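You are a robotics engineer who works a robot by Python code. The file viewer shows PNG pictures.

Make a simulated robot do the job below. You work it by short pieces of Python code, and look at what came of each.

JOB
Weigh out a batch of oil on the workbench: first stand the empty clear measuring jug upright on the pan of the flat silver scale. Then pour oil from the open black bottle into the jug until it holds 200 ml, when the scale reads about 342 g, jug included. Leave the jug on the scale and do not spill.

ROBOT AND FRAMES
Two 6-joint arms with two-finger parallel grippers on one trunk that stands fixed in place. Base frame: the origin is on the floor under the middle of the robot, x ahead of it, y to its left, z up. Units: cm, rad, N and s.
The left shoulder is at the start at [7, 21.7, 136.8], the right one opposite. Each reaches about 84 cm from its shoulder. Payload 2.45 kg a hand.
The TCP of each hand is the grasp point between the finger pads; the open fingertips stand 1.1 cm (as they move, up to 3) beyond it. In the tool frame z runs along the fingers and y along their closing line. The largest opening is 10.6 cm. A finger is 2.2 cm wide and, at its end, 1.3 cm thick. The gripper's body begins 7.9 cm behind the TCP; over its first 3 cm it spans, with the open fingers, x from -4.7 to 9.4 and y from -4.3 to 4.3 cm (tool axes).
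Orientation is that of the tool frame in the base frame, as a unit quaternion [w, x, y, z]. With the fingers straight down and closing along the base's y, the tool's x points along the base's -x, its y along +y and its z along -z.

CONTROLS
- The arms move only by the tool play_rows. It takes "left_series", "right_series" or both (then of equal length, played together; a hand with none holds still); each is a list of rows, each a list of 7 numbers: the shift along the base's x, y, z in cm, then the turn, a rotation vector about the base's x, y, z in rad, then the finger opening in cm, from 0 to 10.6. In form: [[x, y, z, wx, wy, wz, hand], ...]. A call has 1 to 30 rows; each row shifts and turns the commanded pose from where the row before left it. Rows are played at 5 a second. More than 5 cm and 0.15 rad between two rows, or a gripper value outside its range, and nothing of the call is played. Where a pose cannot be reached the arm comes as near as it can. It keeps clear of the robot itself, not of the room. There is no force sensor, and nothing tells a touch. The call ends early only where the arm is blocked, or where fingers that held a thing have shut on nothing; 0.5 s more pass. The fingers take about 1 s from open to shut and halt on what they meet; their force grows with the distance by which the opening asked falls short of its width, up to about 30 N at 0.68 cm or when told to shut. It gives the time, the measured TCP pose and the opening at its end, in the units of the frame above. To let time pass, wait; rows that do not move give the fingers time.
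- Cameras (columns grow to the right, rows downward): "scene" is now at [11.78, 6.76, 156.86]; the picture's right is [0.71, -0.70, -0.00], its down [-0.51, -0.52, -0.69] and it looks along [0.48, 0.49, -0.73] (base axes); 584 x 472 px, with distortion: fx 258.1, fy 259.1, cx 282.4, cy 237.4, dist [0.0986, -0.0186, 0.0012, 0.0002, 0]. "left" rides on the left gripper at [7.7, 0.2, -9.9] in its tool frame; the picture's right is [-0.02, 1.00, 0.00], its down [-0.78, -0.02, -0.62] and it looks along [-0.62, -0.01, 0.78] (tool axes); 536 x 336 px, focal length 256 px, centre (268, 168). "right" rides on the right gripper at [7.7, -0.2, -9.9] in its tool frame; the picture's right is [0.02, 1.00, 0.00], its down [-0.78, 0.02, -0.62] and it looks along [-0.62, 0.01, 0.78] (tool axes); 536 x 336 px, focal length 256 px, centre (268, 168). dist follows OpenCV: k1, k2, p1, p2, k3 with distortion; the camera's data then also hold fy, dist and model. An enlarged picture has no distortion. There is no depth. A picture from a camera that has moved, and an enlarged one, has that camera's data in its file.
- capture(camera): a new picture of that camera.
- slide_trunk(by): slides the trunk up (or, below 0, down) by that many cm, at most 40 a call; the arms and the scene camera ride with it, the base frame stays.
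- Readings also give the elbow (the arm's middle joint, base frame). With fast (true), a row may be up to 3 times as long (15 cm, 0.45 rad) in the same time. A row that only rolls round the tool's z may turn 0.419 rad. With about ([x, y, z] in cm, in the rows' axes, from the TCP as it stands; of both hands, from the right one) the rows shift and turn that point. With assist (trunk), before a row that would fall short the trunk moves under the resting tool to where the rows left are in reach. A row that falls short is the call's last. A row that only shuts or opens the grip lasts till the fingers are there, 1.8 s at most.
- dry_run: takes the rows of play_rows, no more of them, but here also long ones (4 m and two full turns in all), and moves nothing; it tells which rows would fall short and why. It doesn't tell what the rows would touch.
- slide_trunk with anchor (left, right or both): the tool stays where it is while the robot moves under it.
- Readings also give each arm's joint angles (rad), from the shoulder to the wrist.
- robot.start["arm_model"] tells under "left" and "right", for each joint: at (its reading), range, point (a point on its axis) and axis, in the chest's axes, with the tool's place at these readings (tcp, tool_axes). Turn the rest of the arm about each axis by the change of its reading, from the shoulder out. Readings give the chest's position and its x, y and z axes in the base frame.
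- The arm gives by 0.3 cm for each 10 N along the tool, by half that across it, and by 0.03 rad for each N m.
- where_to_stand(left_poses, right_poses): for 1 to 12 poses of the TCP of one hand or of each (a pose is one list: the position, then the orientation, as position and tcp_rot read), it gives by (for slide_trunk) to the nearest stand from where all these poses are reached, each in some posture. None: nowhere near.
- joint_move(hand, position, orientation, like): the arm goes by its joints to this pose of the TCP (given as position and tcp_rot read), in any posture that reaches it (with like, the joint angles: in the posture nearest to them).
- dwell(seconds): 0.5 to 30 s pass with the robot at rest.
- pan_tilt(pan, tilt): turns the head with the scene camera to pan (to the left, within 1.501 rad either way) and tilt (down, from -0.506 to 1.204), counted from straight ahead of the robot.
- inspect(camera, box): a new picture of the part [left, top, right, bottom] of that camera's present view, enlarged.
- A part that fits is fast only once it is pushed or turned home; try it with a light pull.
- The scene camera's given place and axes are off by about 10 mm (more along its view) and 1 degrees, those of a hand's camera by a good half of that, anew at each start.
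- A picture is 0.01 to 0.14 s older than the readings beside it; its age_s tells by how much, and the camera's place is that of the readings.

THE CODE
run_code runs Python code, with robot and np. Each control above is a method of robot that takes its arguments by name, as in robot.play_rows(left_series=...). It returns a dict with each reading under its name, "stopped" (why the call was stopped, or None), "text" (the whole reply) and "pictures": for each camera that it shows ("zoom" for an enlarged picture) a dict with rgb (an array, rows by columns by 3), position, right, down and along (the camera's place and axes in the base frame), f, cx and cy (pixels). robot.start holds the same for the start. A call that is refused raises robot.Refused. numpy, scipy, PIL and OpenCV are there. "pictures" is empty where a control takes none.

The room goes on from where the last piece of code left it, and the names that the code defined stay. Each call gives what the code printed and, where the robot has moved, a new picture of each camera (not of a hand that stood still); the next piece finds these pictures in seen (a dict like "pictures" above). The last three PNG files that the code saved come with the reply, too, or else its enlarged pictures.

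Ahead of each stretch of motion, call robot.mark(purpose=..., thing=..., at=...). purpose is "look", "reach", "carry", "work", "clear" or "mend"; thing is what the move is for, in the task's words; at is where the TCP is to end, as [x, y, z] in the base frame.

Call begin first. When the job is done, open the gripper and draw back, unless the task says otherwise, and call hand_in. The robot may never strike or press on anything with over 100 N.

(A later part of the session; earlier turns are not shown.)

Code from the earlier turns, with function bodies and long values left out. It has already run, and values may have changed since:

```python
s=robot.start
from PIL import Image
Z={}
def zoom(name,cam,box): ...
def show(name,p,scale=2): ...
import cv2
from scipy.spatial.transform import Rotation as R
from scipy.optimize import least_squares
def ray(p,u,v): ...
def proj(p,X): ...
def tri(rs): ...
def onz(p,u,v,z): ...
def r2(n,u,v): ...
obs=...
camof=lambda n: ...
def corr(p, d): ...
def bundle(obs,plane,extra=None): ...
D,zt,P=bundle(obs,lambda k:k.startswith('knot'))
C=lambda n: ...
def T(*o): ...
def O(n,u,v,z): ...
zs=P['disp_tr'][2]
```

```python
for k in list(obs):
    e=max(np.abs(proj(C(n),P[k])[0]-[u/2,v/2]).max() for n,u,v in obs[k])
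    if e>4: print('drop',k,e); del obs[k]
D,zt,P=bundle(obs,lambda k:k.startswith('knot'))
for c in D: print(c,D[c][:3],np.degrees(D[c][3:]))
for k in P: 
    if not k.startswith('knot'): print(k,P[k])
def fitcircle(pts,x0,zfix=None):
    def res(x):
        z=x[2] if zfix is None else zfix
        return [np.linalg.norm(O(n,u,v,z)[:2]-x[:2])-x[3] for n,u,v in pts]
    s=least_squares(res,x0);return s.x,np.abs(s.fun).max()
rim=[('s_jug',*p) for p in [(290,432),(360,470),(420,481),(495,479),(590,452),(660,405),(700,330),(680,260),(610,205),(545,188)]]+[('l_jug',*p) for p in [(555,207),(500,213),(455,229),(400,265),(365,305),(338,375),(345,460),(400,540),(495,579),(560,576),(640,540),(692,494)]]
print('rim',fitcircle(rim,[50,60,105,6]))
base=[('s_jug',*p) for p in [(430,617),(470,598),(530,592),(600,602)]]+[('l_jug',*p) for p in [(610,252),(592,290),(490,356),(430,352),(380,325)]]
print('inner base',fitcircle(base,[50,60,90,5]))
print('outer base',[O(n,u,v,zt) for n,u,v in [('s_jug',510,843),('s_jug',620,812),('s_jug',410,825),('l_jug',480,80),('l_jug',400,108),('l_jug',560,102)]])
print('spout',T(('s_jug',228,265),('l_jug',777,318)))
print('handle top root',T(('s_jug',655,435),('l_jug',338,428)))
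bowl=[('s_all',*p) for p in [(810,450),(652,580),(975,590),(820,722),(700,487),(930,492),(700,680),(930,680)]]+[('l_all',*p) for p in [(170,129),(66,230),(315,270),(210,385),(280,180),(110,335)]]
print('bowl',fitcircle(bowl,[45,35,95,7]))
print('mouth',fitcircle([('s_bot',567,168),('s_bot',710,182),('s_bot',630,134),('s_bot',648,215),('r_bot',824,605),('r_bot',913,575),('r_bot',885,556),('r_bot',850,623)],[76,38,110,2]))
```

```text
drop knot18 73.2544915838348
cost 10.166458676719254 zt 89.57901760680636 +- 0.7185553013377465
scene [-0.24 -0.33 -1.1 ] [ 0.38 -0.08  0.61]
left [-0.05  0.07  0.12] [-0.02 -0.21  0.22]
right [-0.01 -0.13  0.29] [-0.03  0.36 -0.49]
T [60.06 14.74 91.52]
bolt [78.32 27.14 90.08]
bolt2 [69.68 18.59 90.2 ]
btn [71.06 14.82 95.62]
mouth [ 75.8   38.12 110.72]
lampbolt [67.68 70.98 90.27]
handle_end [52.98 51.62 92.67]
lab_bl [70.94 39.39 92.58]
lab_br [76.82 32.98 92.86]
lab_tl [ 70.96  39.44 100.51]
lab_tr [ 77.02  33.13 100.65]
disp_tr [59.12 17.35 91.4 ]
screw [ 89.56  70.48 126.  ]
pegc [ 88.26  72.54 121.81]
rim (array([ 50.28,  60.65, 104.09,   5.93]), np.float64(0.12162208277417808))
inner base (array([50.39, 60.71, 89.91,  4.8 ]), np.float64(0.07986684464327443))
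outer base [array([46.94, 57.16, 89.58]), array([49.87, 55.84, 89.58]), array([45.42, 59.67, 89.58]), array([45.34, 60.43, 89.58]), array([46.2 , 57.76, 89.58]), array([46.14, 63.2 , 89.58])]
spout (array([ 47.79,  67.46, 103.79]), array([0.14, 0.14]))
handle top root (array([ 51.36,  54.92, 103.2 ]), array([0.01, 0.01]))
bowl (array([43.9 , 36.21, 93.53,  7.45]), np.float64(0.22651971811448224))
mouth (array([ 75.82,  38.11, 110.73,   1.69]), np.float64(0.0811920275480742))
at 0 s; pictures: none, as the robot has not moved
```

```python
AM=s['arm_model']
def fk(q,side='left',chest=None,axes=None,allpts=False):
    m=AM[side]
    chest=np.array(s['chest position'] if chest is None else chest,float)
    A=np.array(s['chest axes'] if axes is None else axes,float).T
    Rm=np.eye(3);t=np.zeros(3);pts=[]
    for i in range(7):
        p=np.array(m['point'][i]);a=np.array(m['axis'][i])
        pts.append(Rm@p+t)
        if np.linalg.norm(a)<.5: continue
        Ri=R.from_rotvec(a/np.linalg.norm(a)*(q[i]-m['at'][i])).as_matrix()
        t=Rm@(p-Ri@p)+t;Rm=Rm@Ri
    pos=chest+A@(Rm@np.array(m['tcp'])+t);rot=A@Rm@np.array(m['tool_axes']).T
    if allpts: return pos,rot,[chest+A@p for p in pts]
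    return pos,rot
print(fk(s['left_joint angles'],allpts=True))
idx=[0,1,3,4,5,6]
def ik(pos,rot,q0,dz=0,side='left'):
    rg=np.array(AM[side]['range'])[idx]
    ch=np.array(s['chest position'])+[0,0,dz]
    def res(x):
        q=np.zeros(7);q[idx]=x
        p,r=fk(q,side,ch)
        return np.r_[p-pos,20*R.from_matrix(r@rot.T).as_rotvec()]
    x0=np.clip(np.array(q0)[idx],rg[:,0]+1e-4,rg[:,1]-1e-4)
    so=least_squares(res,x0,bounds=(rg[:,0],rg[:,1]),max_nfev=60)
    q=np.zeros(7);q[idx]=so.x
    return q,np.linalg.norm(so.fun)
def ikall(pos,rot,dz=0,n=14,side='left'):
    rg=np.array(AM[side]['range']);rs=np.random.RandomState(0);out=[];best=99
    for i in range(n):
        q,e=ik(pos,rot,rs.uniform(rg[:,0],rg[:,1]),dz,side);best=min(best,e)
        if e<0.05 and not any(np.abs(q-o).max()<.05 for o in out): out.append(q)
    return out,best
for e in [0.035,0.2,0.3,0.4,0.5,0.6,0.8]:
    q=np.array(s['left_joint angles']);q[3]=e
    _,_,pts=fk(q,allpts=True);print(e,np.linalg.norm(pts[5]-pts[1]))
def overlay(n,curves,fn,sc=2,cam=None):
    p=cam or C(n)
    im=cv2.resize(p['rgb'],None,fx=sc,fy=sc,interpolation=cv2.INTER_CUBIC).copy()
    for c in curves:
        uv=proj(p,c)*sc
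        cv2.polylines(im,[np.round(uv*16).astype(np.int32)],False,(0,255,0),1,cv2.LINE_AA,4)
    Image.fromarray(im).save(fn+'.png')
def bottle_rings(c,ang,prof):
    t=np.linspace(0,2*np.pi,73);u=np.array([np.cos(ang),np.sin(ang),0]);v=np.array([-np.sin(ang),np.cos(ang),0])
    out=[]
    for h,a,b,n in prof:
        x=a*np.sign(np.cos(t))*np.abs(np.cos(t))**(2/n);y=b*np.sign(np.sin(t))*np.abs(np.sin(t))**(2/n)
        out.append(np.array(c)+np.outer(x,u)+np.outer(y,v)+[0,0,h])
    return out
prof=[(0,5.1,2.6,4),(0.8,5.5,3,4),(15.3,5.5,3,4),(19.3,1.8,1.8,2),(21.15,1.7,1.7,2)]
rg_=bottle_rings([75.82,38.11,zt],np.radians(-46.5),prof)
overlay('s_bot',rg_,'a');overlay('r_bot',rg_,'b');overlay('l_scale',rg_,'c')
```

```text
(array([ 32.41,  50.69, 146.8 ]), array([[-1.,  0.,  0.],
       [ 0.,  1.,  0.],
       [-0.,  0., -1.]]), [array([  7.01,  14.85, 136.82]), array([  7.01,  21.75, 136.83]), array([  5.18,  28.99, 141.72]), array([  3.71,  45.88, 154.18]), array([ 12.3 ,  49.03, 159.8 ]), array([ 32.35,  50.65, 168.5 ]), array([ 32.37,  50.66, 163.  ])])
0.035 62.094969198313834
0.2 62.28220480781594
0.3 62.189774197273984
0.4 61.94214720442824
0.5 61.53994547528193
0.6 60.98417897219068
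0.8 59.417917904597715
at 0 s; pictures: a.png, b.png, c.png
```

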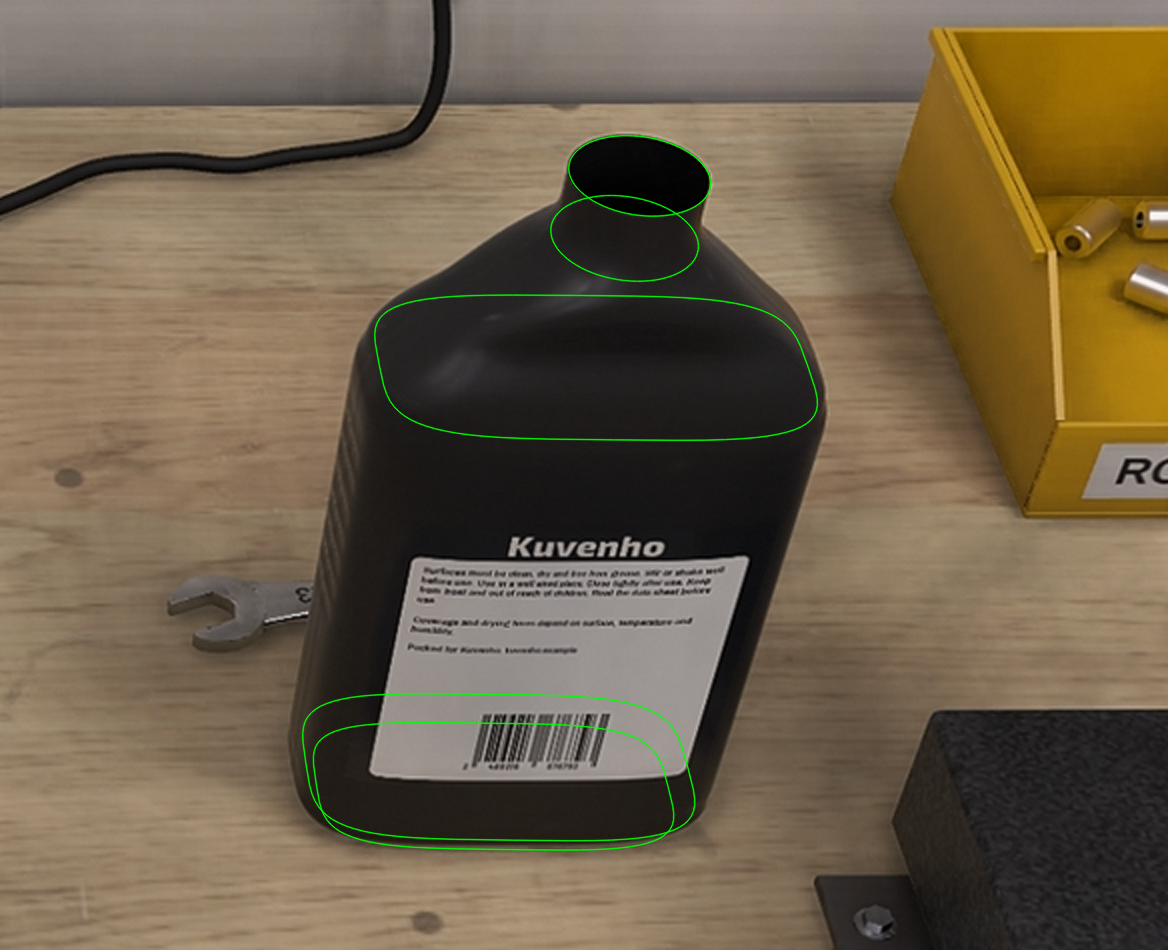

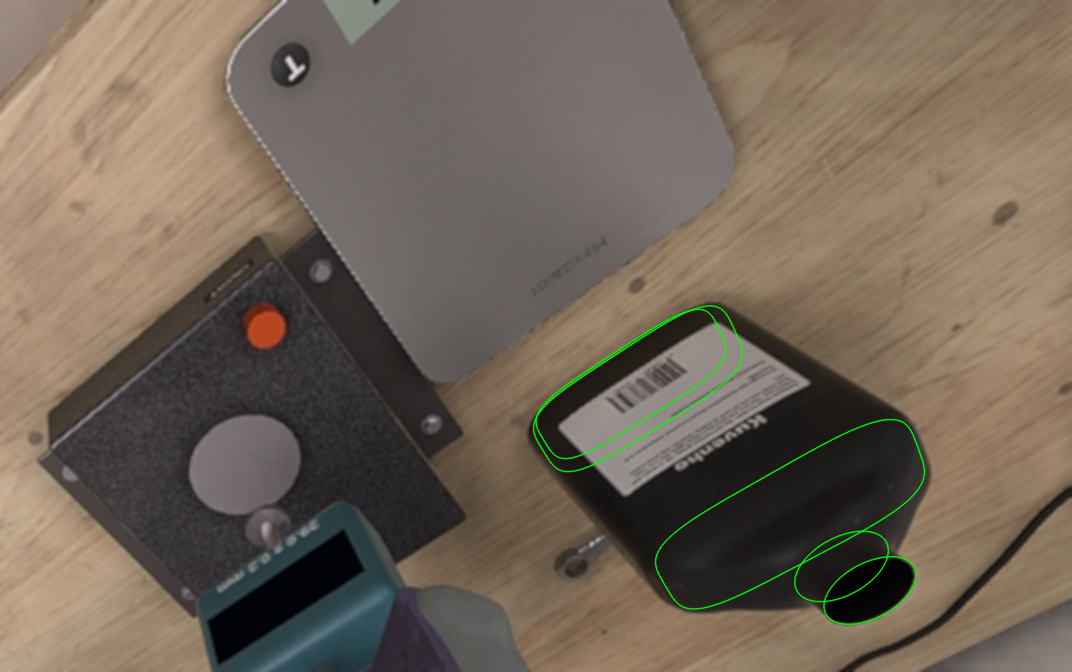

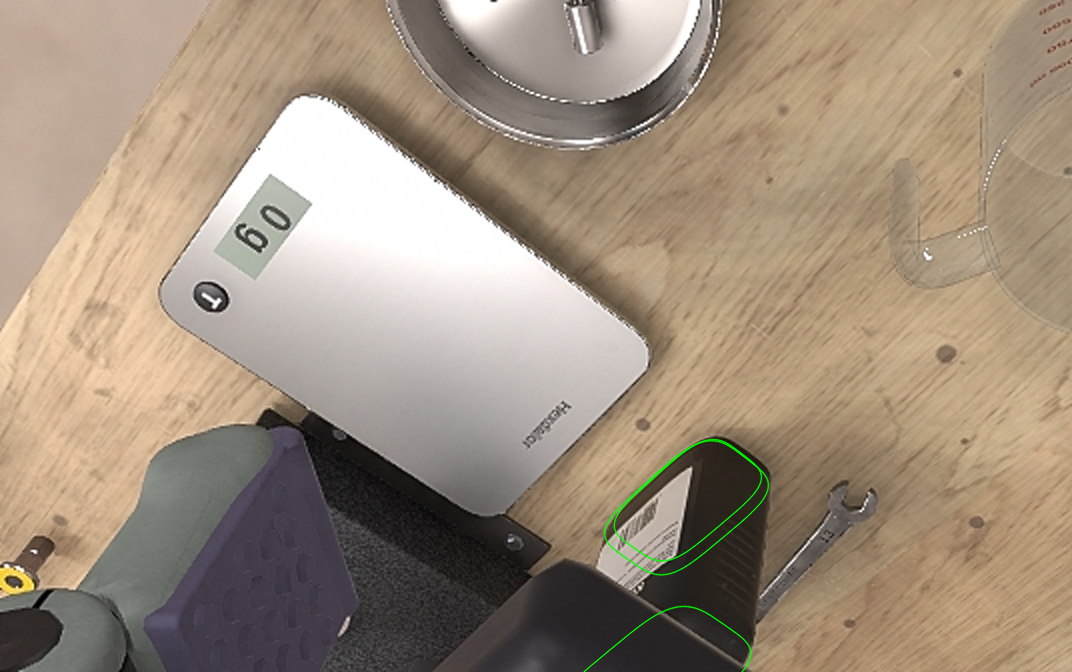

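```python
def Rq(q): return R.from_quat([q[1],q[2],q[3],q[0]]).as_matrix()
def quat(M):
    x,y,z,w=R.from_matrix(M).as_quat();return [w,x,y,z]
p0=np.array(s['left_position']);R0=Rq(s['left_tcp_rot'])
def intool(n,u,v,ax,val):
    o,d=ray(C(n),u/2,v/2);o=R0.T@(o-p0);d=R0.T@d
    return o+d*(val-o[ax])/d[ax]
for uv in [(836,25),(800,135),(868,255),(912,150)]: print('distal',intool('l_lamp',*uv,1,5.3))
for uv,x in [((932,183),1.1),((880,295),-1.1),((968,477),-1.1),((1040,365),1.1)]: print('prox',intool('l_lamp',*uv,0,x))
def tool(yaw,pitch,roll=0):
    # degrees; fingers point along yaw, pitched down; roll 0: camera up
    y,p=np.radians([yaw,pitch])
    z=np.array([np.cos(y)*np.cos(p),np.sin(y)*np.cos(p),-np.sin(p)])
    x=np.array([np.cos(y)*np.sin(p),np.sin(y)*np.sin(p),np.cos(p)])
    return np.c_[x,np.cross(z,x),z]@R.from_rotvec([0,0,np.radians(roll)]).as_matrix()
def rep(tag,pos,rot,dz):
    sols,b=ikall(np.array(pos,float),rot,dz)
    print(tag,'dz',dz,'best',round(b,2))
    for q in sols:
        _,_,pts=fk(q,chest=np.array(s['chest position'])+[0,0,dz],allpts=True)
        print('   ',q,'elbow',pts[3],'wrist',pts[5])
for yaw,pit,dz in [(-42,10,-30),(-40,15,-25),(-38,15,-22),(-38,25,-20)]:
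    rep(f'bottle {yaw} {pit}',[75.1,38.8,98.5],tool(yaw,pit),dz)
show('a',zoom('s_lf','scene',[120,0,240,100]))
```

```text
distal [0.14 5.3  1.06]
distal [-2.21  5.3   1.28]
distal [-1.81  5.3  -1.7 ]
distal [ 0.22  5.3  -1.8 ]
prox [ 1.1   4.69 -3.28]
prox [-1.1   4.84 -2.96]
prox [-1.1   4.9  -5.26]
prox [ 1.1   4.71 -5.46]
bottle -42 10 dz -30 best 0.0
    [ 1.13  0.57  0.    0.59  1.55 -1.26  1.84] elbow [30.92 37.77 98.7 ] wrist [ 59.21  53.09 102.27]
bottle -40 15 dz -25 best 0.0
    [ 1.04  0.56  0.    0.63  1.5  -1.21  1.85] elbow [ 30.32  37.51 101.7 ] wrist [ 59.04  52.27 104.12]
bottle -38 15 dz -22 best 0.0
    [ 0.97  0.55  0.    0.66  1.53 -1.15  1.83] elbow [ 29.57  37.37 102.93] wrist [ 58.58  51.7  104.12]
bottle -38 25 dz -20 best 0.0
    [ 1.03  0.53  0.    0.63  1.3  -1.21  1.92] elbow [ 30.5   36.8  106.05] wrist [ 59.6   50.9  107.67]
s_lf (475, 584, 3) 1316.2 787.4 1137.5
at 0 s; pictures: a.png
```

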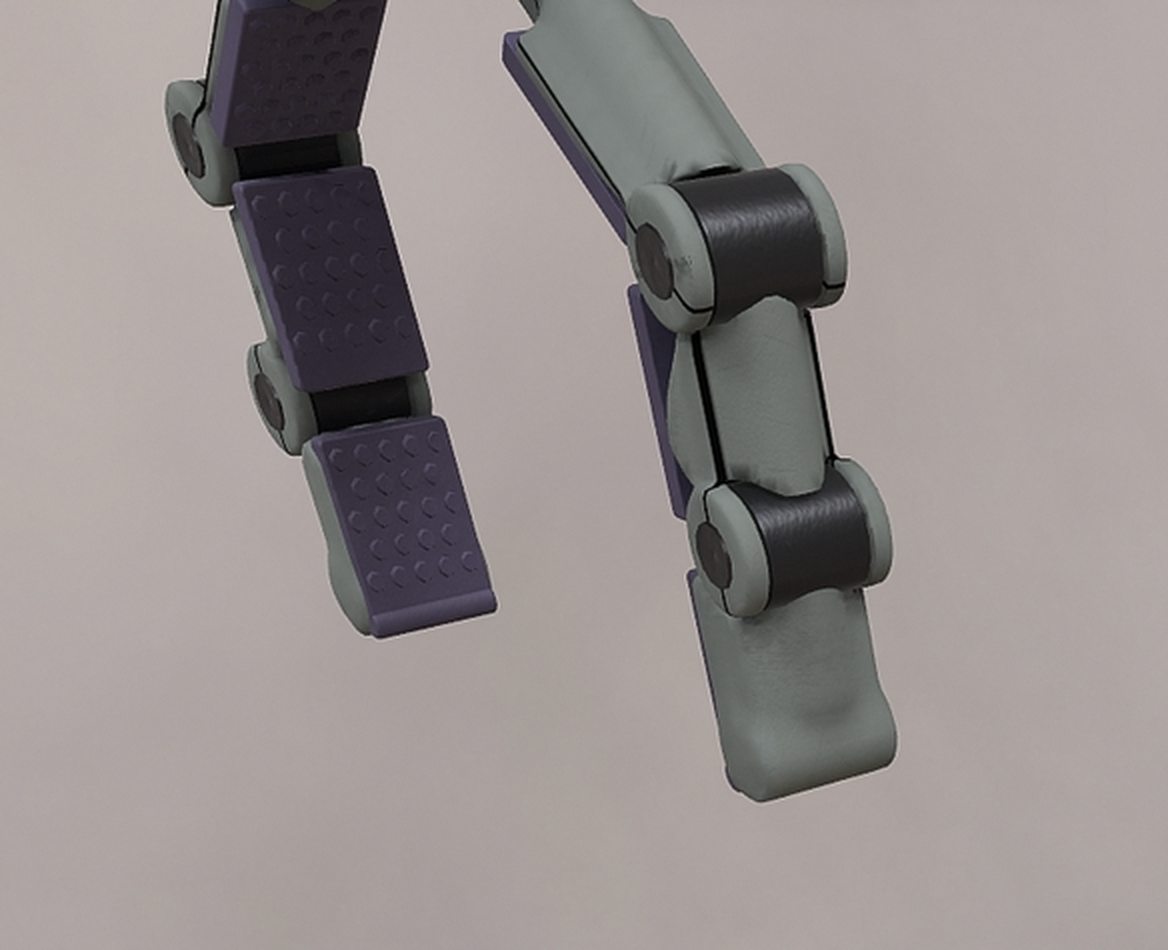

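```python
S0=corr(s['pictures']['scene'],D['scene'])
_,_,pts=fk(s['left_joint angles'],allpts=True)
cur=[]
def sph(c,r,p):
    d=c-p['position'];d/=np.linalg.norm(d);a=np.cross(d,[0,0,1]);a/=np.linalg.norm(a);b=np.cross(d,a)
    t=np.linspace(0,2*np.pi,40);return c+r*(np.outer(np.cos(t),a)+np.outer(np.sin(t),b))
for i in range(6):
    print(pts[i],proj(S0,pts[i]))
    cur.append(sph(pts[i],5,S0))
overlay(None,cur[:3],'a',cam=S0)
for dz in [0,-10,-22]:
    for pit in [20,35]:
        rep(f'jug {pit}',[51.7,51.2,99],tool(18,pit),dz)
        rep(f'place {pit}',[61,16.2,100.8],tool(-5,pit),dz)
```

```text
[  7.01  14.85 136.82] [[144.02 438.94]]
[  7.01  21.75 136.83] [[103.81 357.51]]
[  5.18  28.99 141.72] [[  0.34 279.53]]
[  3.71  45.88 154.18] [[-229.73   29.44]]
[ 12.3   49.03 159.8 ] [[-136.98  -97.29]]
[ 32.35  50.65 168.5 ] [[  88.32 -245.05]]
jug 20 dz 0 best 0.0
    [-0.41  0.92  0.    1.68 -0.6  -0.38 -1.52] elbow [  2.48  45.34 119.01] wrist [ 32.31  44.89 106.42]
    [-0.41  0.92  0.    1.68  2.54  0.38  1.62] elbow [  2.49  45.35 119.02] wrist [ 32.31  44.89 106.42]
place 20 dz 0 best 0.0
    [-0.06 -0.14  0.    1.75  0.09 -0.48  2.9 ] elbow [  8.33  17.57 107.24] wrist [ 40.69  17.97 108.22]
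jug 35 dz 0 best 0.0
    [-1.1   2.07  0.    1.74  2.72  0.67  2.72] elbow [ 21.15  47.81 140.73] wrist [ 34.8   45.7  111.45]
    [-0.38  1.07  0.    1.74  0.18 -0.52 -2.1 ] elbow [  4.4   47.81 122.39] wrist [ 34.8   45.7  111.45]
place 35 dz 0 best 0.0
    [ 0.05 -0.16  0.    1.79 -0.03 -0.88  2.99] elbow [ 11.42  17.09 107.62] wrist [ 43.29  17.74 113.25]
jug 20 dz -10 best 1.76
place 20 dz -10 best 0.0
    [ 0.01 -0.2   0.    1.99  0.02 -0.79  2.91] elbow [10.15 15.88 97.67] wrist [ 40.69  17.97 108.22]
jug 35 dz -10 best 2.63
place 35 dz -10 best 0.0
    [ 0.16 -0.21  0.    1.98 -0.08 -1.18  2.97] elbow [14.53 15.64 98.53] wrist [ 43.29  17.74 113.25]
jug 20 dz -22 best 6.3
place 20 dz -22 best 0.0
    [ 0.22 -0.27  0.    2.16 -0.07 -1.16  2.91] elbow [16.17 13.88 87.47] wrist [ 40.69  17.97 108.22]
jug 35 dz -22 best 5.21
place 35 dz -22 best 0.0
    [ 0.42 -0.24  0.    2.08 -0.14 -1.53  2.97] elbow [21.39 14.56 89.61] wrist [ 43.29  17.74 113.25]
at 0 s; pictures: a.png
```

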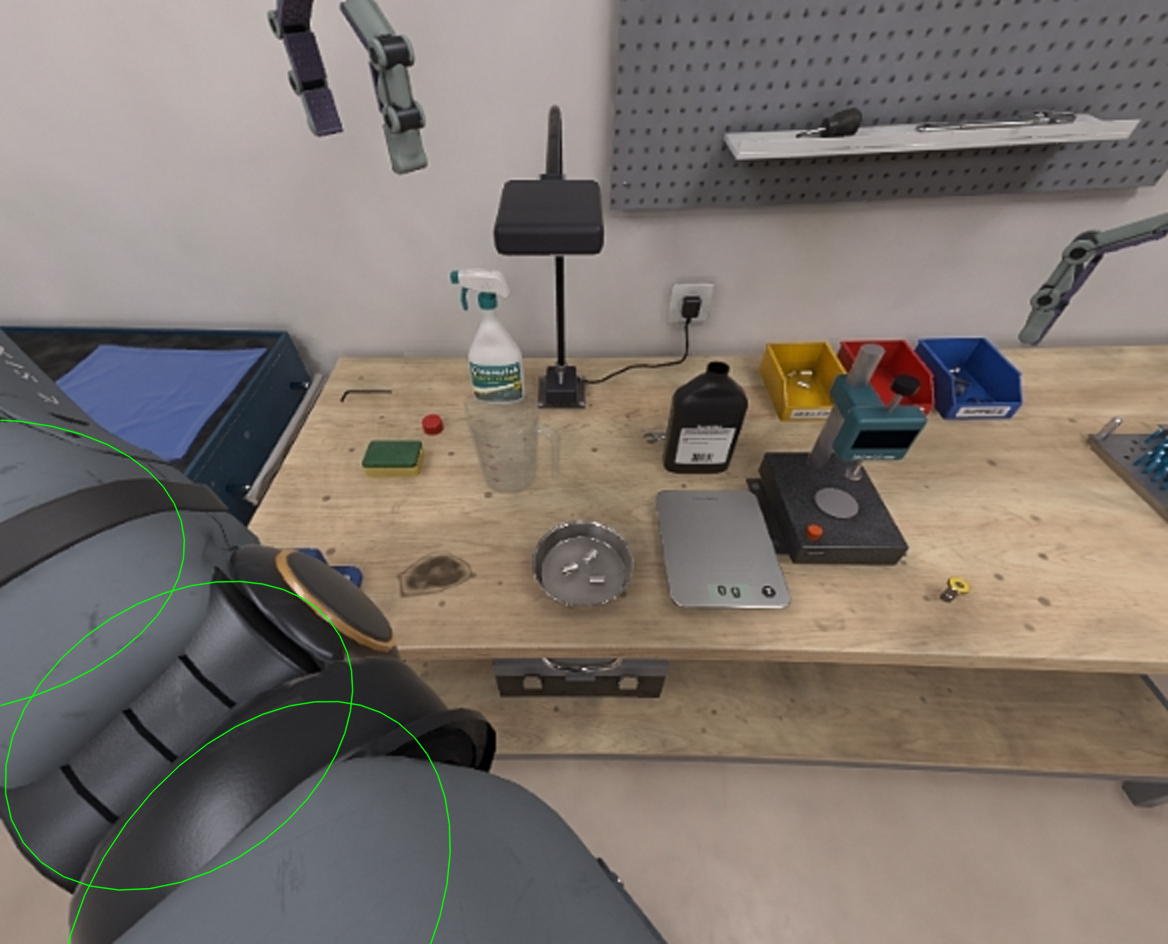

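```python
_m=AM['left'];_P=np.array(_m['point']);_A=np.array(_m['axis']);_at=np.array(_m['at']);RG=np.array(_m['range'])
CH=np.array(s['chest position']);CA=np.array(s['chest axes']).T
def rod(a,t):
    K=np.array([[0,-a[2],a[1]],[a[2],0,-a[0]],[-a[1],a[0],0]]);return np.eye(3)+np.sin(t)*K+(1-np.cos(t))*K@K
def fkj(q,dz=0):
    Rm=CA.copy();t=CH+[0,0,dz];pts=[];ax=[]
    for i in range(7):
        pts.append(Rm@_P[i]+t);ax.append(Rm@_A[i])
        if i==2: continue
        Ri=rod(_A[i]/np.linalg.norm(_A[i]),q[i]-_at[i]);t=Rm@(_P[i]-Ri@_P[i])+t;Rm=Rm@Ri
    return Rm@np.array(_m['tcp'])+t,Rm@np.array(_m['tool_axes']).T,np.array(pts),np.array(ax)
def ikf(pos,rot,q0,dz=0,it=40):
    q=np.array(q0,float)
    for k in range(it):
        p,r,pts,ax=fkj(q,dz)
        e=np.r_[pos-p,20*R.from_matrix(rot@r.T).as_rotvec()]
        if np.linalg.norm(e)<.01: break
        J=np.r_[np.cross(ax[idx],p-pts[idx]).T,20*ax[idx].T]
        dq=np.linalg.solve(J.T@J+.05*np.eye(6),J.T@e);dq*=min(1,.3/np.abs(dq).max())
        q[idx]+=dq
    return q,np.linalg.norm(e)
def marg(q): return np.minimum(q-RG[:,0],RG[:,1]-q)[idx].min()
print('A')
for dz in [0,5]:
  for pit in [10,20,30,45,60]:
    for nm,q0 in [('n',[-.4,.9,0,1.7,-.3,-.4,-1.7]),('f',[-.4,.9,0,1.7,2.6,.4,1.6])]:
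        q,e=ikf(np.array([51.7,51.2,99]),tool(18,pit),q0,dz);out=[]
        for yaw in [-20,0,18,35]:
            qq=q.copy();mm=9;m6=9
            for t in np.linspace(0,1,15):
                qq,e2=ikf(np.array([51.7,51.2,103])*(1-t)+t*np.array([63+9.4*np.sin(np.radians(yaw)),25.5-9.4*np.cos(np.radians(yaw)),101]),tool(18+(yaw-18)*t,pit),qq,dz);mm=min(mm,marg(qq));m6=min(m6,abs(qq[5]))
            out.append(f'{yaw}:{qq[4:]} m{mm:.2f} s{m6:.2f}')
        print(dz,pit,nm,q,round(e,2),*out)
print('B')
for yaw in [-72,108]:
    rep(f'jugB {yaw}',[52.8,52.3,102],tool(yaw,90),0)
    rep(f'placeB {yaw}',[63,16.8,104],tool(yaw-18,90),0)
```

```text
A
0 10 n [-0.38  0.79  0.    1.59 -1.28 -0.37 -0.98] 0.0 -20:[ 1.11 -0.39 -4.21] m-1.20 s0.12 0:[-0.15 -0.18 -3.17] m-0.17 s0.18 18:[-1.53 -0.39 -1.88] m0.09 s0.37 35:[-1.77 -0.77 -1.56] m0.06 s0.47
0 10 f [-0.38  0.79  0.    1.59  1.86  0.37  2.16] 0.0 -20:[ 4.26  0.39 -1.07] m-1.39 s0.12 0:[ 2.99  0.18 -0.03] m-0.13 s0.18 18:[1.61 0.39 1.26] m0.09 s0.37 35:[1.37 0.77 1.58] m0.06 s0.47
0 20 n [-0.41  0.92  0.    1.68 -0.6  -0.38 -1.52] 0.0 -20:[ 0.67 -0.59 -3.77] m-0.77 s0.37 0:[-0.15 -0.46 -3.19] m-0.19 s0.46 18:[-1.01 -0.53 -2.41] m0.08 s0.50 35:[-1.42 -0.8  -1.9 ] m0.05 s0.50
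0 20 f [-0.41  0.92  0.    1.68  2.54  0.38  1.62] 0.0 -20:[ 3.81  0.59 -0.63] m-0.95 s0.37 0:[ 2.99  0.46 -0.05] m-0.16 s0.46 18:[2.14 0.53 0.74] m0.03 s0.50 35:[1.72 0.8  1.24] m0.05 s0.50
0 30 n [-0.4   1.03  0.    1.73 -0.05 -0.46 -1.93] 0.01 -20:[ 0.45 -0.83 -3.59] m-0.59 s0.53 0:[-0.17 -0.73 -3.18] m-0.18 s0.53 18:[-0.75 -0.75 -2.64] m0.08 s0.53 35:[-1.13 -0.92 -2.15] m0.06 s0.53
0 30 f [-0.4   1.03  0.    1.73  3.09  0.46  1.22] 0.0 -20:[ 3.6   0.83 -0.45] m-0.73 s0.53 0:[ 2.97  0.73 -0.04] m-0.37 s0.53 18:[2.39 0.75 0.5 ] m-0.32 s0.53 35:[2.01 0.92 0.99] m-0.30 s0.53
0 45 n [-0.29  1.09  0.    1.72  0.55 -0.68 -2.4 ] 0.0 -20:[ 0.27 -1.19 -3.49] m-0.49 s0.63 0:[-0.18 -1.11 -3.16] m-0.16 s0.63 18:[-0.54 -1.09 -2.77] m0.12 s0.63 35:[-0.79 -1.15 -2.36] m0.11 s0.63
0 45 f [-0.29  1.09  0.    1.72  3.69  0.68  0.74] 0.01 -20:[ 3.41  1.19 -0.35] m-0.88 s0.63 0:[ 2.96  1.11 -0.02] m-0.87 s0.63 18:[2.6  1.09 0.37] m-0.87 s0.63 35:[2.35 1.15 0.79] m-0.87 s0.63
0 60 n [-0.05  0.99  0.    1.62  0.79 -1.06 -2.74] 0.0 -20:[ 0.13 -1.49 -3.47] m-0.46 s1.08 0:[-0.17 -1.42 -3.14] m-0.13 s1.08 18:[-0.38 -1.38 -2.79] m0.15 s1.08 35:[-0.51 -1.38 -2.43] m0.18 s1.08
0 60 f [-0.05  0.99  0.    1.62  3.93  1.06  0.41] 0.0 -20:[ 3.27  1.49 -0.32] m-1.16 s1.08 0:[2.97 1.42 0.  ] m-1.16 s1.08 18:[2.76 1.38 0.35] m-1.16 s1.08 35:[2.63 1.38 0.71] m-1.16 s1.08
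5 10 n [-0.28  0.64  0.    1.39 -1.77 -0.31 -0.63] 0.01 -20:[-4.79 -0.35  1.66] m-1.93 s0.02 0:[-0.86 -0.04 -2.43] m0.25 s0.04 18:[-1.87 -0.41 -1.46] m0.13 s0.31 35:[-1.91 -0.82 -1.3 ] m0.10 s0.35
5 10 f [-0.28  0.64  0.    1.39  1.37  0.31  2.51] 0.0 -20:[-1.65  0.35  4.8 ] m-1.86 s0.02 0:[2.28 0.04 0.71] m0.25 s0.04 18:[1.27 0.41 1.68] m0.13 s0.31 35:[1.23 0.82 1.84] m0.10 s0.35
5 20 n [-0.31  0.73  0.    1.51 -0.82 -0.25 -1.48] 0.0 -20:[ 0.84 -0.47 -3.98] m-0.98 s0.24 0:[-0.19 -0.31 -3.11] m-0.11 s0.31 18:[-1.22 -0.46 -2.12] m0.12 s0.35 35:[-1.55 -0.78 -1.66] m0.09 s0.35
5 20 f [-0.31  0.73  0.    1.51  2.32  0.25  1.66] 0.0 -20:[ 3.98  0.47 -0.84] m-1.12 s0.24 0:[2.95 0.31 0.03] m-0.11 s0.31 18:[1.93 0.46 1.02] m0.12 s0.35 35:[1.59 0.78 1.48] m0.09 s0.35
5 30 n [-0.31  0.81  0.    1.58 -0.05 -0.36 -2.15] 0.0 -20:[ 0.52 -0.69 -3.7 ] m-0.70 s0.45 0:[-0.17 -0.59 -3.14] m-0.14 s0.45 18:[-0.84 -0.64 -2.48] m0.12 s0.45 35:[-1.21 -0.85 -1.97] m0.09 s0.45
5 30 f [-0.31  0.81  0.    1.58  3.09  0.36  0.99] 0.01 -20:[ 3.66  0.69 -0.56] m-0.80 s0.44 0:[2.97 0.59 0.  ] m-0.31 s0.44 18:[2.31 0.64 0.66] m-0.26 s0.44 35:[1.93 0.85 1.18] m-0.25 s0.44
5 45 n [-0.21  0.88  0.    1.59  0.49 -0.65 -2.59] 0.0 -20:[ 0.29 -1.04 -3.54] m-0.54 s0.68 0:[-0.17 -0.96 -3.14] m-0.14 s0.68 18:[-0.56 -0.96 -2.69] m0.15 s0.68 35:[-0.82 -1.04 -2.24] m0.13 s0.68
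5 45 f [-0.21  0.88  0.    1.59  3.63  0.65  0.55] 0.0 -20:[ 3.43  1.04 -0.4 ] m-0.81 s0.68 0:[2.97 0.96 0.  ] m-0.81 s0.68 18:[2.58 0.96 0.45] m-0.81 s0.68 35:[2.32 1.04 0.9 ] m-0.81 s0.68
5 60 n [-0.02  0.84  0.    1.5   0.69 -1.   -2.83] 0.0 -20:[ 0.13 -1.35 -3.49] m-0.48 s1.05 0:[-0.16 -1.28 -3.12] m-0.12 s1.05 18:[-0.37 -1.25 -2.74] m0.17 s1.05 35:[-0.52 -1.24 -2.36] m0.20 s1.05
5 60 f [-0.02  0.84  0.    1.5   3.83  1.    0.31] 0.0 -20:[ 3.28  1.35 -0.34] m-1.04 s1.05 0:[2.98 1.28 0.02] m-1.04 s1.05 18:[2.77 1.25 0.4 ] m-1.04 s1.05 35:[2.63 1.24 0.78] m-1.04 s1.05
B
jugB -72 dz 0 best 0.0
    [ 0.62  0.69  0.    1.05  0.55 -1.77  1.56] elbow [ 22.86  40.58 119.84] wrist [ 52.79  52.3  123.7 ]
placeB -72 dz 0 best 0.0
    [ 0.85 -0.1   0.    1.   -0.07 -1.85  1.63] elbow [ 31.26  18.78 119.58] wrist [ 62.99  16.8  125.7 ]
jugB 108 dz 0 best 0.0
    [ 0.62  0.68  0.    1.05  0.55 -1.77 -1.58] elbow [ 22.88  40.57 119.85] wrist [ 52.81  52.3  123.7 ]
placeB 108 dz 0 best 0.0
    [ 0.85 -0.1   0.    1.   -0.07 -1.85 -1.51] elbow [ 31.28  18.79 119.6 ] wrist [ 63.01  16.8  125.7 ]
at 0 s; pictures: none, as the robot has not moved
```

```python
BU=np.array([np.cos(np.radians(-45.3)),np.sin(np.radians(-45.3)),0]);BV=np.array([-BU[1],BU[0],0]);EZ=np.array([0,0,1.])
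def dbox(X,c,h):
    d=np.abs(np.c_[(X-c)@BU,(X-c)@BV,(X-c)[:,2]])-h
    return np.linalg.norm(np.maximum(d,0),axis=1)+np.minimum(d.max(1),0)
def dcyl(X,c,r,z0,z1):
    d=np.c_[np.linalg.norm(X[:,:2]-c[:2],axis=1)-r,np.abs(X[:,2]-(z0+z1)/2)-(z1-z0)/2]
    return np.linalg.norm(np.maximum(d,0),axis=1)+np.minimum(d.max(1),0)
JUG0=np.array([50.33,60.67,zt]);BOT0=np.array([75.82,38.11,zt])
OB={'lamp':lambda X:dbox(X,np.array([48.1,45.7,138.2]),[5,6.5,1.6]),
'bench':lambda X:dbox(X,np.array([32.05,32.05,zt-2])+35*BV,[120,35,2]),
'bowl':lambda X:dcyl(X,np.array([43.9,36.2]),7.6,zt,93.6),
'jug':lambda X:dcyl(X,JUG0,6,zt,104.1),
'bottle':lambda X:dbox(X,BOT0+[0,0,10.5],[5.8,2.9,10.6]),
'spray':lambda X:dcyl(X,np.array([62,77.]),6,zt,118),
'lpost':lambda X:dcyl(X,np.array([72,71.]),4,zt,145),
'gauge':lambda X:dbox(X,np.array([81.5,17.5,104]),[5,8,14.5]),
}
def spheres(q,dz=0,w=10.6):
    p,r,pts,ax=fkj(q,dz)
    S=[];
    for t in np.linspace(.3,1,5): S.append(np.r_[pts[1]*(1-t)+pts[3]*t,6])
    for t in np.linspace(0,1,8): S.append(np.r_[pts[3]*(1-t)+pts[5]*t,5.5])
    for x,y,z,rr in [(0,0,-16,5),(0,0,-11,5.3),(7,0,-11.5,4.3),(0,w/2+1,-4,1.8),(0,-w/2-1,-4,1.8),(0,w/2+.6,1,1.5),(0,-w/2-.6,1,1.5)]:
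        S.append(np.r_[p+r@[x,y,z],rr])
    return np.array(S)
def clear(qs,dz=0,w=10.6):
    S=np.concatenate([spheres(q,dz,w) for q in qs])
    return {k:round(float((f(S[:,:3])-S[:,3]).min()),1) for k,f in OB.items()}
qs0=np.array(s['left_joint angles'])
print('start',clear([qs0]))
for tgt in [(55,45.5,103),(48,46,103),(44,46,103),(40,46,103),(36,46,103),(40,42,103),(36,42,104),(33,46,105)]:
    q,e=ikf(np.array(tgt,float),tool(-72,90),[.62,.69,0,1.05,.55,-1.77,1.56])
    path=[qs0+(q-qs0)*t for t in np.linspace(0,1,40)]
    print(tgt,q,round(e,2),clear(path))
    print('    ',[fkj(path[i])[0].round(0).tolist() for i in (8,16,24,32)])
```

```text
start {'lamp': 8.1, 'bench': 50.4, 'bowl': 51.1, 'jug': 42.0, 'bottle': 49.9, 'spray': 39.4, 'lpost': 36.6, 'gauge': 55.0}
(55, 45.5, 103) [ 0.63  0.56  0.    1.18  0.46 -1.86  1.67] 0.0 {'lamp': -0.9, 'bench': 10.9, 'bowl': 7.1, 'jug': 3.1, 'bottle': 8.9, 'spray': 14.0, 'lpost': 16.9, 'gauge': 23.0}
     [[36.0, 58.0, 139.0], [40.0, 61.0, 129.0], [45.0, 60.0, 118.0], [51.0, 54.0, 109.0]]
(48, 46, 103) [ 0.32  0.78  0.    1.52  0.77 -1.86  1.84] 0.0 {'lamp': -2.0, 'bench': 10.9, 'bowl': 6.9, 'jug': 3.4, 'bottle': 15.6, 'spray': 18.7, 'lpost': 22.2, 'gauge': 28.3}
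     [[36.0, 55.0, 138.0], [39.0, 57.0, 128.0], [43.0, 56.0, 119.0], [46.0, 52.0, 110.0]]
(44, 46, 103) [ 0.12  0.98  0.    1.68  0.99 -1.75  1.98] 0.0 {'lamp': -2.5, 'bench': 10.9, 'bowl': 7.2, 'jug': 4.2, 'bottle': 19.4, 'spray': 21.2, 'lpost': 25.1, 'gauge': 31.1}
     [[36.0, 54.0, 138.0], [39.0, 55.0, 128.0], [41.0, 53.0, 119.0], [43.0, 50.0, 110.0]]
(40, 46, 103) [-0.24  1.41  0.    1.82  1.35 -1.38  2.14] 0.0 {'lamp': -3.7, 'bench': 10.9, 'bowl': 7.9, 'jug': 5.4, 'bottle': 22.2, 'spray': 23.5, 'lpost': 26.6, 'gauge': 34.2}
     [[37.0, 52.0, 138.0], [40.0, 53.0, 128.0], [41.0, 51.0, 119.0], [41.0, 49.0, 110.0]]
(36, 46, 103) [-0.41  1.56  0.    1.95  1.41 -1.2   2.29] 5.36 {'lamp': -5.6, 'bench': 9.3, 'bowl': 5.3, 'jug': 8.3, 'bottle': 21.9, 'spray': 25.4, 'lpost': 27.6, 'gauge': 33.6}
     [[37.0, 52.0, 137.0], [40.0, 51.0, 127.0], [41.0, 49.0, 117.0], [40.0, 46.0, 108.0]]
(40, 42, 103) [-0.13  1.21  0.    1.92  1.19 -1.56  2.21] 0.0 {'lamp': -4.7, 'bench': 10.9, 'bowl': 6.9, 'jug': 8.4, 'bottle': 21.7, 'spray': 25.1, 'lpost': 27.3, 'gauge': 31.8}
     [[36.0, 52.0, 137.0], [39.0, 52.0, 127.0], [40.0, 50.0, 118.0], [40.0, 46.0, 109.0]]
(36, 42, 104) [-0.32  1.48  0.    2.06  1.35 -1.33  2.39] 4.23 {'lamp': -6.7, 'bench': 11.0, 'bowl': 6.9, 'jug': 11.3, 'bottle': 22.5, 'spray': 27.5, 'lpost': 28.7, 'gauge': 32.3}
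     [[37.0, 51.0, 137.0], [39.0, 50.0, 127.0], [40.0, 47.0, 117.0], [39.0, 43.0, 109.0]]
(33, 46, 105) [-0.37  1.57  0.    2.03  1.4  -1.29  2.38] 7.67 {'lamp': -6.6, 'bench': 10.8, 'bowl': 6.8, 'jug': 10.1, 'bottle': 22.6, 'spray': 27.0, 'lpost': 28.5, 'gauge': 32.9}
     [[37.0, 51.0, 137.0], [39.0, 50.0, 128.0], [40.0, 48.0, 118.0], [39.0, 45.0, 109.0]]
at 0 s; pictures: none, as the robot has not moved
```

```python
for tgt in [(52.9,52.3,107),(46,54,107),(42,54,106),(38,54,106),(42,58,108),(38,58,108),(34,56,108),(34,60,108),(36,52,103),(30,56,108),(30,60,110)]:
  for yaw in [-72,-110]:
    q,e=ikf(np.array(tgt,float),tool(yaw,90),[.62,.69,0,1.05,.55,-1.77,1.56])
    path=[qs0+(q-qs0)*t for t in np.linspace(0,1,40)]
    c=clear(path)
    print(tgt,yaw,q,round(e,2),c['lamp'],c['jug'],c['spray'],[fkj(path[i])[0].round(0).tolist() for i in (8,16,24,32)])
```

```text
(52.9, 52.3, 107) -72 [ 0.68  0.72  0.    1.12  0.57 -1.88  1.58] 0.01 -0.5 3.0 11.8 [[35.0, 58.0, 140.0], [39.0, 62.0, 132.0], [43.0, 62.0, 122.0], [48.0, 58.0, 113.0]]
(52.9, 52.3, 107) -110 [ 0.68  0.72  0.    1.12  0.57 -1.88  0.92] 0.0 -0.5 0.7 12.8 [[35.0, 58.0, 140.0], [39.0, 62.0, 132.0], [43.0, 62.0, 122.0], [48.0, 58.0, 113.0]]
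(46, 54, 107) -72 [ 0.33  1.01  0.    1.4   0.97 -1.81  1.74] 0.01 0.4 0.4 15.2 [[35.0, 55.0, 140.0], [38.0, 58.0, 132.0], [41.0, 59.0, 123.0], [44.0, 57.0, 114.0]]
(46, 54, 107) -110 [ 0.33  1.01  0.    1.4   0.97 -1.81  1.07] 0.0 0.4 1.9 16.2 [[35.0, 55.0, 140.0], [38.0, 58.0, 132.0], [41.0, 59.0, 123.0], [44.0, 57.0, 114.0]]
(42, 54, 106) -72 [-0.02  1.31  0.    1.55  1.31 -1.55  1.87] 0.0 0.2 -0.6 17.4 [[36.0, 54.0, 139.0], [39.0, 55.0, 131.0], [41.0, 56.0, 122.0], [42.0, 55.0, 114.0]]
(42, 54, 106) -110 [-0.02  1.31  0.    1.55  1.31 -1.55  1.2 ] 0.0 0.5 1.8 18.6 [[36.0, 54.0, 139.0], [39.0, 55.0, 131.0], [41.0, 56.0, 122.0], [42.0, 55.0, 114.0]]
(38, 54, 106) -72 [-0.33  1.65  0.    1.7   1.61 -1.24  2.02] 5.66 -2.9 2.1 21.1 [[37.0, 52.0, 139.0], [41.0, 53.0, 131.0], [42.0, 52.0, 122.0], [42.0, 51.0, 113.0]]
(38, 54, 106) -110 [-0.34  1.66  0.    1.7   1.62 -1.23  1.36] 5.63 -2.9 5.7 21.6 [[37.0, 52.0, 139.0], [41.0, 53.0, 131.0], [42.0, 52.0, 122.0], [42.0, 51.0, 113.0]]
(42, 58, 108) -72 [ 0.07  1.31  0.    1.42  1.31 -1.6   1.74] 0.0 1.4 1.4 14.3 [[36.0, 54.0, 140.0], [39.0, 57.0, 133.0], [41.0, 58.0, 124.0], [42.0, 59.0, 116.0]]
(42, 58, 108) -110 [ 0.07  1.31  0.    1.42  1.31 -1.6   1.08] 0.0 1.6 1.4 16.3 [[36.0, 54.0, 140.0], [39.0, 57.0, 133.0], [41.0, 58.0, 124.0], [42.0, 59.0, 116.0]]
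(38, 58, 108) -72 [-0.34  1.71  0.    1.58  1.71 -1.23  1.89] 5.58 -2.2 0.8 17.7 [[37.0, 52.0, 140.0], [41.0, 53.0, 132.0], [43.0, 54.0, 123.0], [43.0, 54.0, 115.0]]
(38, 58, 108) -110 [-0.34  1.71  0.    1.58  1.71 -1.23  1.23] 5.59 -1.8 2.5 19.2 [[37.0, 52.0, 140.0], [41.0, 53.0, 132.0], [43.0, 54.0, 123.0], [43.0, 54.0, 115.0]]
(34, 56, 108) -72 [-0.28  1.66  0.    1.82  1.61 -1.29  2.16] 12.64 -5.0 6.4 24.2 [[37.0, 51.0, 139.0], [40.0, 51.0, 131.0], [42.0, 50.0, 122.0], [42.0, 48.0, 114.0]]
(34, 56, 108) -110 [-0.29  1.67  0.    1.82  1.61 -1.28  1.49] 12.62 -5.0 9.9 24.6 [[37.0, 51.0, 139.0], [40.0, 51.0, 131.0], [42.0, 50.0, 122.0], [42.0, 48.0, 114.0]]
(34, 60, 108) -72 [-0.36  1.71  0.    1.67  1.68 -1.2   2.  ] 12.01 -2.8 1.5 20.4 [[37.0, 52.0, 139.0], [41.0, 53.0, 131.0], [43.0, 53.0, 122.0], [43.0, 52.0, 114.0]]
(34, 60, 108) -110 [-0.36  1.71  0.    1.67  1.68 -1.2   1.33] 12.0 -2.8 5.0 21.2 [[37.0, 52.0, 139.0], [41.0, 53.0, 131.0], [43.0, 53.0, 122.0], [43.0, 52.0, 114.0]]
(36, 52, 103) -72 [-0.42  1.64  0.    1.8   1.56 -1.16  2.13] 7.11 -4.3 5.0 23.2 [[38.0, 52.0, 138.0], [41.0, 52.0, 129.0], [42.0, 51.0, 119.0], [41.0, 49.0, 110.0]]
(36, 52, 103) -110 [-0.42  1.64  0.    1.8   1.56 -1.15  1.47] 7.08 -4.3 8.4 23.2 [[38.0, 52.0, 138.0], [41.0, 52.0, 129.0], [42.0, 51.0, 119.0], [41.0, 49.0, 110.0]]
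(30, 56, 108) -72 [-0.29  1.65  0.    1.97  1.58 -1.3   2.32] 17.82 -6.6 10.8 27.5 [[37.0, 51.0, 138.0], [40.0, 50.0, 130.0], [41.0, 48.0, 121.0], [40.0, 45.0, 113.0]]
(30, 56, 108) -110 [-0.3   1.66  0.    1.97  1.58 -1.3   1.67] 17.82 -6.7 13.9 27.5 [[37.0, 51.0, 138.0], [40.0, 50.0, 130.0], [41.0, 48.0, 121.0], [40.0, 45.0, 113.0]]
(30, 60, 110) -72 [-0.26  1.69  0.    1.87  1.63 -1.31  2.21] 19.06 -5.7 8.0 25.3 [[37.0, 51.0, 139.0], [40.0, 51.0, 131.0], [41.0, 49.0, 123.0], [41.0, 47.0, 115.0]]
(30, 60, 110) -110 [-0.27  1.69  0.    1.87  1.63 -1.3   1.56] 19.06 -5.8 11.5 25.9 [[37.0, 51.0, 139.0], [40.0, 51.0, 131.0], [41.0, 49.0, 123.0], [41.0, 47.0, 115.0]]
at 0 s; pictures: none, as the robot has not moved
```

```python
for via in [(31,60,142),(32,64,136),(33,66,128),(33,67,120),(34,66,115)]:
  qv=qs0.copy()
  for t in np.linspace(0,1,15):
    qv,ev=ikf(p0*(1-t)+t*np.array(via),tool(180+50*t,90),qv)
  print('via',via,qv,round(ev,2),round(marg(qv),2))
  for tgt in [(52.9,52.3,107),(48,58,108),(44,63,108),(42,64,108)]:
    q,e=ikf(np.array(tgt,float),tool(-72,90),[.62,.69,0,1.05,.55,-1.77,1.56])
    path=[qv+(q-qv)*t for t in np.linspace(0,1,40)]
    c=clear(path)
    print('   ',tgt,q,round(e,2),c['lamp'],c['jug'],c['spray'],'end lamp',clear([q])['lamp'],[fkj(path[i])[0].round(0).tolist() for i in (8,16,24,32)])
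for tgt in [(44,63,108),(42,64,108),(42,67,109),(40,68,109),(44,68,109),(40,70,109)]:
    q,e=ikf(np.array(tgt,float),tool(-72,90),[.62,.69,0,1.05,.55,-1.77,1.56])
    path=[qs0+(q-qs0)*t for t in np.linspace(0,1,40)]
    c=clear(path)
    print('direct',tgt,q,round(e,2),c['lamp'],c['jug'],c['spray'],'end lamp',clear([q])['lamp'],[fkj(path[i])[0].round(0).tolist() for i in (8,16,24,32)])
```

```text
via (31, 60, 142) [ 0.47  1.9   0.    1.33  1.77 -2.1   0.6 ] 0.0 -0.1
    (52.9, 52.3, 107) [ 0.68  0.72  0.    1.12  0.57 -1.88  1.58] 0.01 -0.3 2.7 11.1 end lamp 2.5 [[35.0, 63.0, 134.0], [39.0, 64.0, 127.0], [44.0, 62.0, 119.0], [49.0, 58.0, 112.0]]
    (48, 58, 108) [ 0.55  0.92  0.    1.16  0.78 -1.84  1.55] 0.0 2.3 1.4 10.4 end lamp 2.7 [[34.0, 63.0, 135.0], [38.0, 64.0, 128.0], [41.0, 63.0, 121.0], [45.0, 61.0, 114.0]]
    (44, 63, 108) [ 0.44  1.08  0.    1.11  0.95 -1.76  1.47] 0.0 6.4 1.4 9.2 end lamp 7.1 [[34.0, 63.0, 136.0], [37.0, 65.0, 129.0], [40.0, 65.0, 122.0], [42.0, 65.0, 115.0]]
    (42, 64, 108) [ 0.31  1.18  0.    1.15  1.09 -1.7   1.49] 0.0 6.5 1.4 10.0 end lamp 8.7 [[34.0, 62.0, 136.0], [37.0, 64.0, 129.0], [39.0, 65.0, 122.0], [41.0, 65.0, 115.0]]
via (32, 64, 136) [ 0.72  1.55  0.    1.28  1.31 -2.25  0.49] 1.12 -0.24
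    (52.9, 52.3, 107) [ 0.68  0.72  0.    1.12  0.57 -1.88  1.58] 0.01 -1.5 3.1 12.0 end lamp 2.5 [[37.0, 64.0, 130.0], [42.0, 62.0, 124.0], [46.0, 60.0, 118.0], [50.0, 56.0, 112.0]]
    (48, 58, 108) [ 0.55  0.92  0.    1.16  0.78 -1.84  1.55] 0.0 1.7 1.4 10.7 end lamp 2.7 [[36.0, 64.0, 131.0], [40.0, 63.0, 125.0], [43.0, 62.0, 119.0], [46.0, 60.0, 113.0]]
    (44, 63, 108) [ 0.44  1.08  0.    1.11  0.95 -1.76  1.47] 0.0 5.7 1.4 9.2 end lamp 7.1 [[36.0, 64.0, 131.0], [39.0, 65.0, 126.0], [41.0, 64.0, 120.0], [43.0, 64.0, 114.0]]
    (42, 64, 108) [ 0.31  1.18  0.    1.15  1.09 -1.7   1.49] 0.0 6.3 1.4 10.0 end lamp 8.7 [[36.0, 64.0, 131.0], [39.0, 65.0, 126.0], [41.0, 65.0, 120.0], [42.0, 64.0, 114.0]]
via (33, 66, 128) [ 0.43  1.62  0.    1.32  1.51 -2.01  0.6 ] 6.91 0.0
    (52.9, 52.3, 107) [ 0.68  0.72  0.    1.12  0.57 -1.88  1.58] 0.01 -0.1 2.6 11.9 end lamp 2.5 [[39.0, 63.0, 125.0], [43.0, 62.0, 120.0], [46.0, 60.0, 115.0], [50.0, 56.0, 110.0]]
    (48, 58, 108) [ 0.55  0.92  0.    1.16  0.78 -1.84  1.55] 0.0 2.3 1.4 10.8 end lamp 2.7 [[39.0, 63.0, 126.0], [41.0, 63.0, 121.0], [43.0, 62.0, 116.0], [46.0, 60.0, 112.0]]
    (44, 63, 108) [ 0.44  1.08  0.    1.11  0.95 -1.76  1.47] 0.0 6.5 1.4 9.2 end lamp 7.1 [[38.0, 63.0, 127.0], [40.0, 64.0, 122.0], [42.0, 64.0, 117.0], [43.0, 64.0, 112.0]]
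    (42, 64, 108) [ 0.31  1.18  0.    1.15  1.09 -1.7   1.49] 0.0 6.6 1.4 10.0 end lamp 8.7 [[38.0, 63.0, 127.0], [40.0, 64.0, 122.0], [41.0, 64.0, 117.0], [42.0, 64.0, 112.0]]
via (33, 67, 120) [ 0.2   1.62  0.    1.4   1.59 -1.78  0.69] 11.65 0.23
    (52.9, 52.3, 107) [ 0.68  0.72  0.    1.12  0.57 -1.88  1.58] 0.01 1.2 1.9 12.2 end lamp 2.5 [[41.0, 61.0, 120.0], [43.0, 61.0, 116.0], [46.0, 60.0, 112.0], [50.0, 56.0, 109.0]]
    (48, 58, 108) [ 0.55  0.92  0.    1.16  0.78 -1.84  1.55] 0.0 2.6 1.4 10.9 end lamp 2.7 [[41.0, 61.0, 120.0], [42.0, 62.0, 117.0], [44.0, 61.0, 114.0], [46.0, 60.0, 110.0]]
    (44, 63, 108) [ 0.44  1.08  0.    1.11  0.95 -1.76  1.47] 0.0 5.6 1.4 9.2 end lamp 7.1 [[41.0, 62.0, 121.0], [41.0, 63.0, 118.0], [42.0, 64.0, 114.0], [43.0, 64.0, 111.0]]
    (42, 64, 108) [ 0.31  1.18  0.    1.15  1.09 -1.7   1.49] 0.0 5.6 1.4 10.0 end lamp 8.7 [[41.0, 62.0, 121.0], [41.0, 63.0, 118.0], [41.0, 64.0, 115.0], [42.0, 64.0, 111.0]]
via (34, 66, 115) [ 0.32  1.34  0.    1.42  1.3  -1.87  0.71] 10.33 0.14
    (52.9, 52.3, 107) [ 0.68  0.72  0.    1.12  0.57 -1.88  1.58] 0.01 0.3 2.4 13.5 end lamp 2.5 [[44.0, 59.0, 115.0], [46.0, 58.0, 113.0], [48.0, 57.0, 110.0], [51.0, 55.0, 108.0]]
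    (48, 58, 108) [ 0.55  0.92  0.    1.16  0.78 -1.84  1.55] 0.0 2.0 1.4 11.0 end lamp 2.7 [[43.0, 59.0, 116.0], [44.0, 59.0, 114.0], [46.0, 59.0, 112.0], [47.0, 59.0, 110.0]]
    (44, 63, 108) [ 0.44  1.08  0.    1.11  0.95 -1.76  1.47] 0.0 2.5 1.4 9.2 end lamp 7.1 [[43.0, 60.0, 116.0], [43.0, 61.0, 114.0], [44.0, 62.0, 112.0], [44.0, 63.0, 110.0]]
    (42, 64, 108) [ 0.31  1.18  0.    1.15  1.09 -1.7   1.49] 0.0 2.5 1.4 10.0 end lamp 8.7 [[42.0, 59.0, 116.0], [42.0, 61.0, 114.0], [42.0, 62.0, 112.0], [42.0, 63.0, 110.0]]
direct (44, 63, 108) [ 0.44  1.08  0.    1.11  0.95 -1.76  1.47] 0.0 5.0 1.4 9.2 end lamp 7.1 [[35.0, 57.0, 141.0], [38.0, 62.0, 134.0], [40.0, 64.0, 126.0], [42.0, 65.0, 116.0]]
direct (42, 64, 108) [ 0.31  1.18  0.    1.15  1.09 -1.7   1.49] 0.0 4.4 1.4 10.0 end lamp 8.7 [[35.0, 56.0, 141.0], [38.0, 61.0, 134.0], [40.0, 64.0, 126.0], [41.0, 65.0, 116.0]]
direct (42, 67, 109) [ 0.49  1.12  0.    0.98  0.94 -1.75  1.35] 0.0 5.7 3.2 8.4 end lamp 10.6 [[35.0, 58.0, 142.0], [37.0, 63.0, 136.0], [39.0, 67.0, 127.0], [41.0, 68.0, 118.0]]
direct (40, 68, 109) [ 0.36  1.21  0.    1.01  1.08 -1.7   1.36] 0.0 5.2 4.3 9.7 end lamp 12.4 [[35.0, 57.0, 142.0], [37.0, 62.0, 135.0], [39.0, 66.0, 127.0], [40.0, 68.0, 118.0]]
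direct (44, 68, 109) [ 0.72  1.01  0.    0.79  0.7  -1.76  1.23] 0.0 6.8 3.5 6.1 end lamp 10.0 [[35.0, 59.0, 143.0], [36.0, 66.0, 136.0], [39.0, 70.0, 128.0], [41.0, 71.0, 118.0]]
direct (40, 70, 109) [ 0.52  1.15  0.    0.87  0.93 -1.72  1.25] 0.01 6.2 5.8 9.0 end lamp 13.8 [[35.0, 58.0, 143.0], [37.0, 65.0, 136.0], [38.0, 69.0, 128.0], [39.0, 71.0, 118.0]]
at 0 s; pictures: none, as the robot has not moved
```

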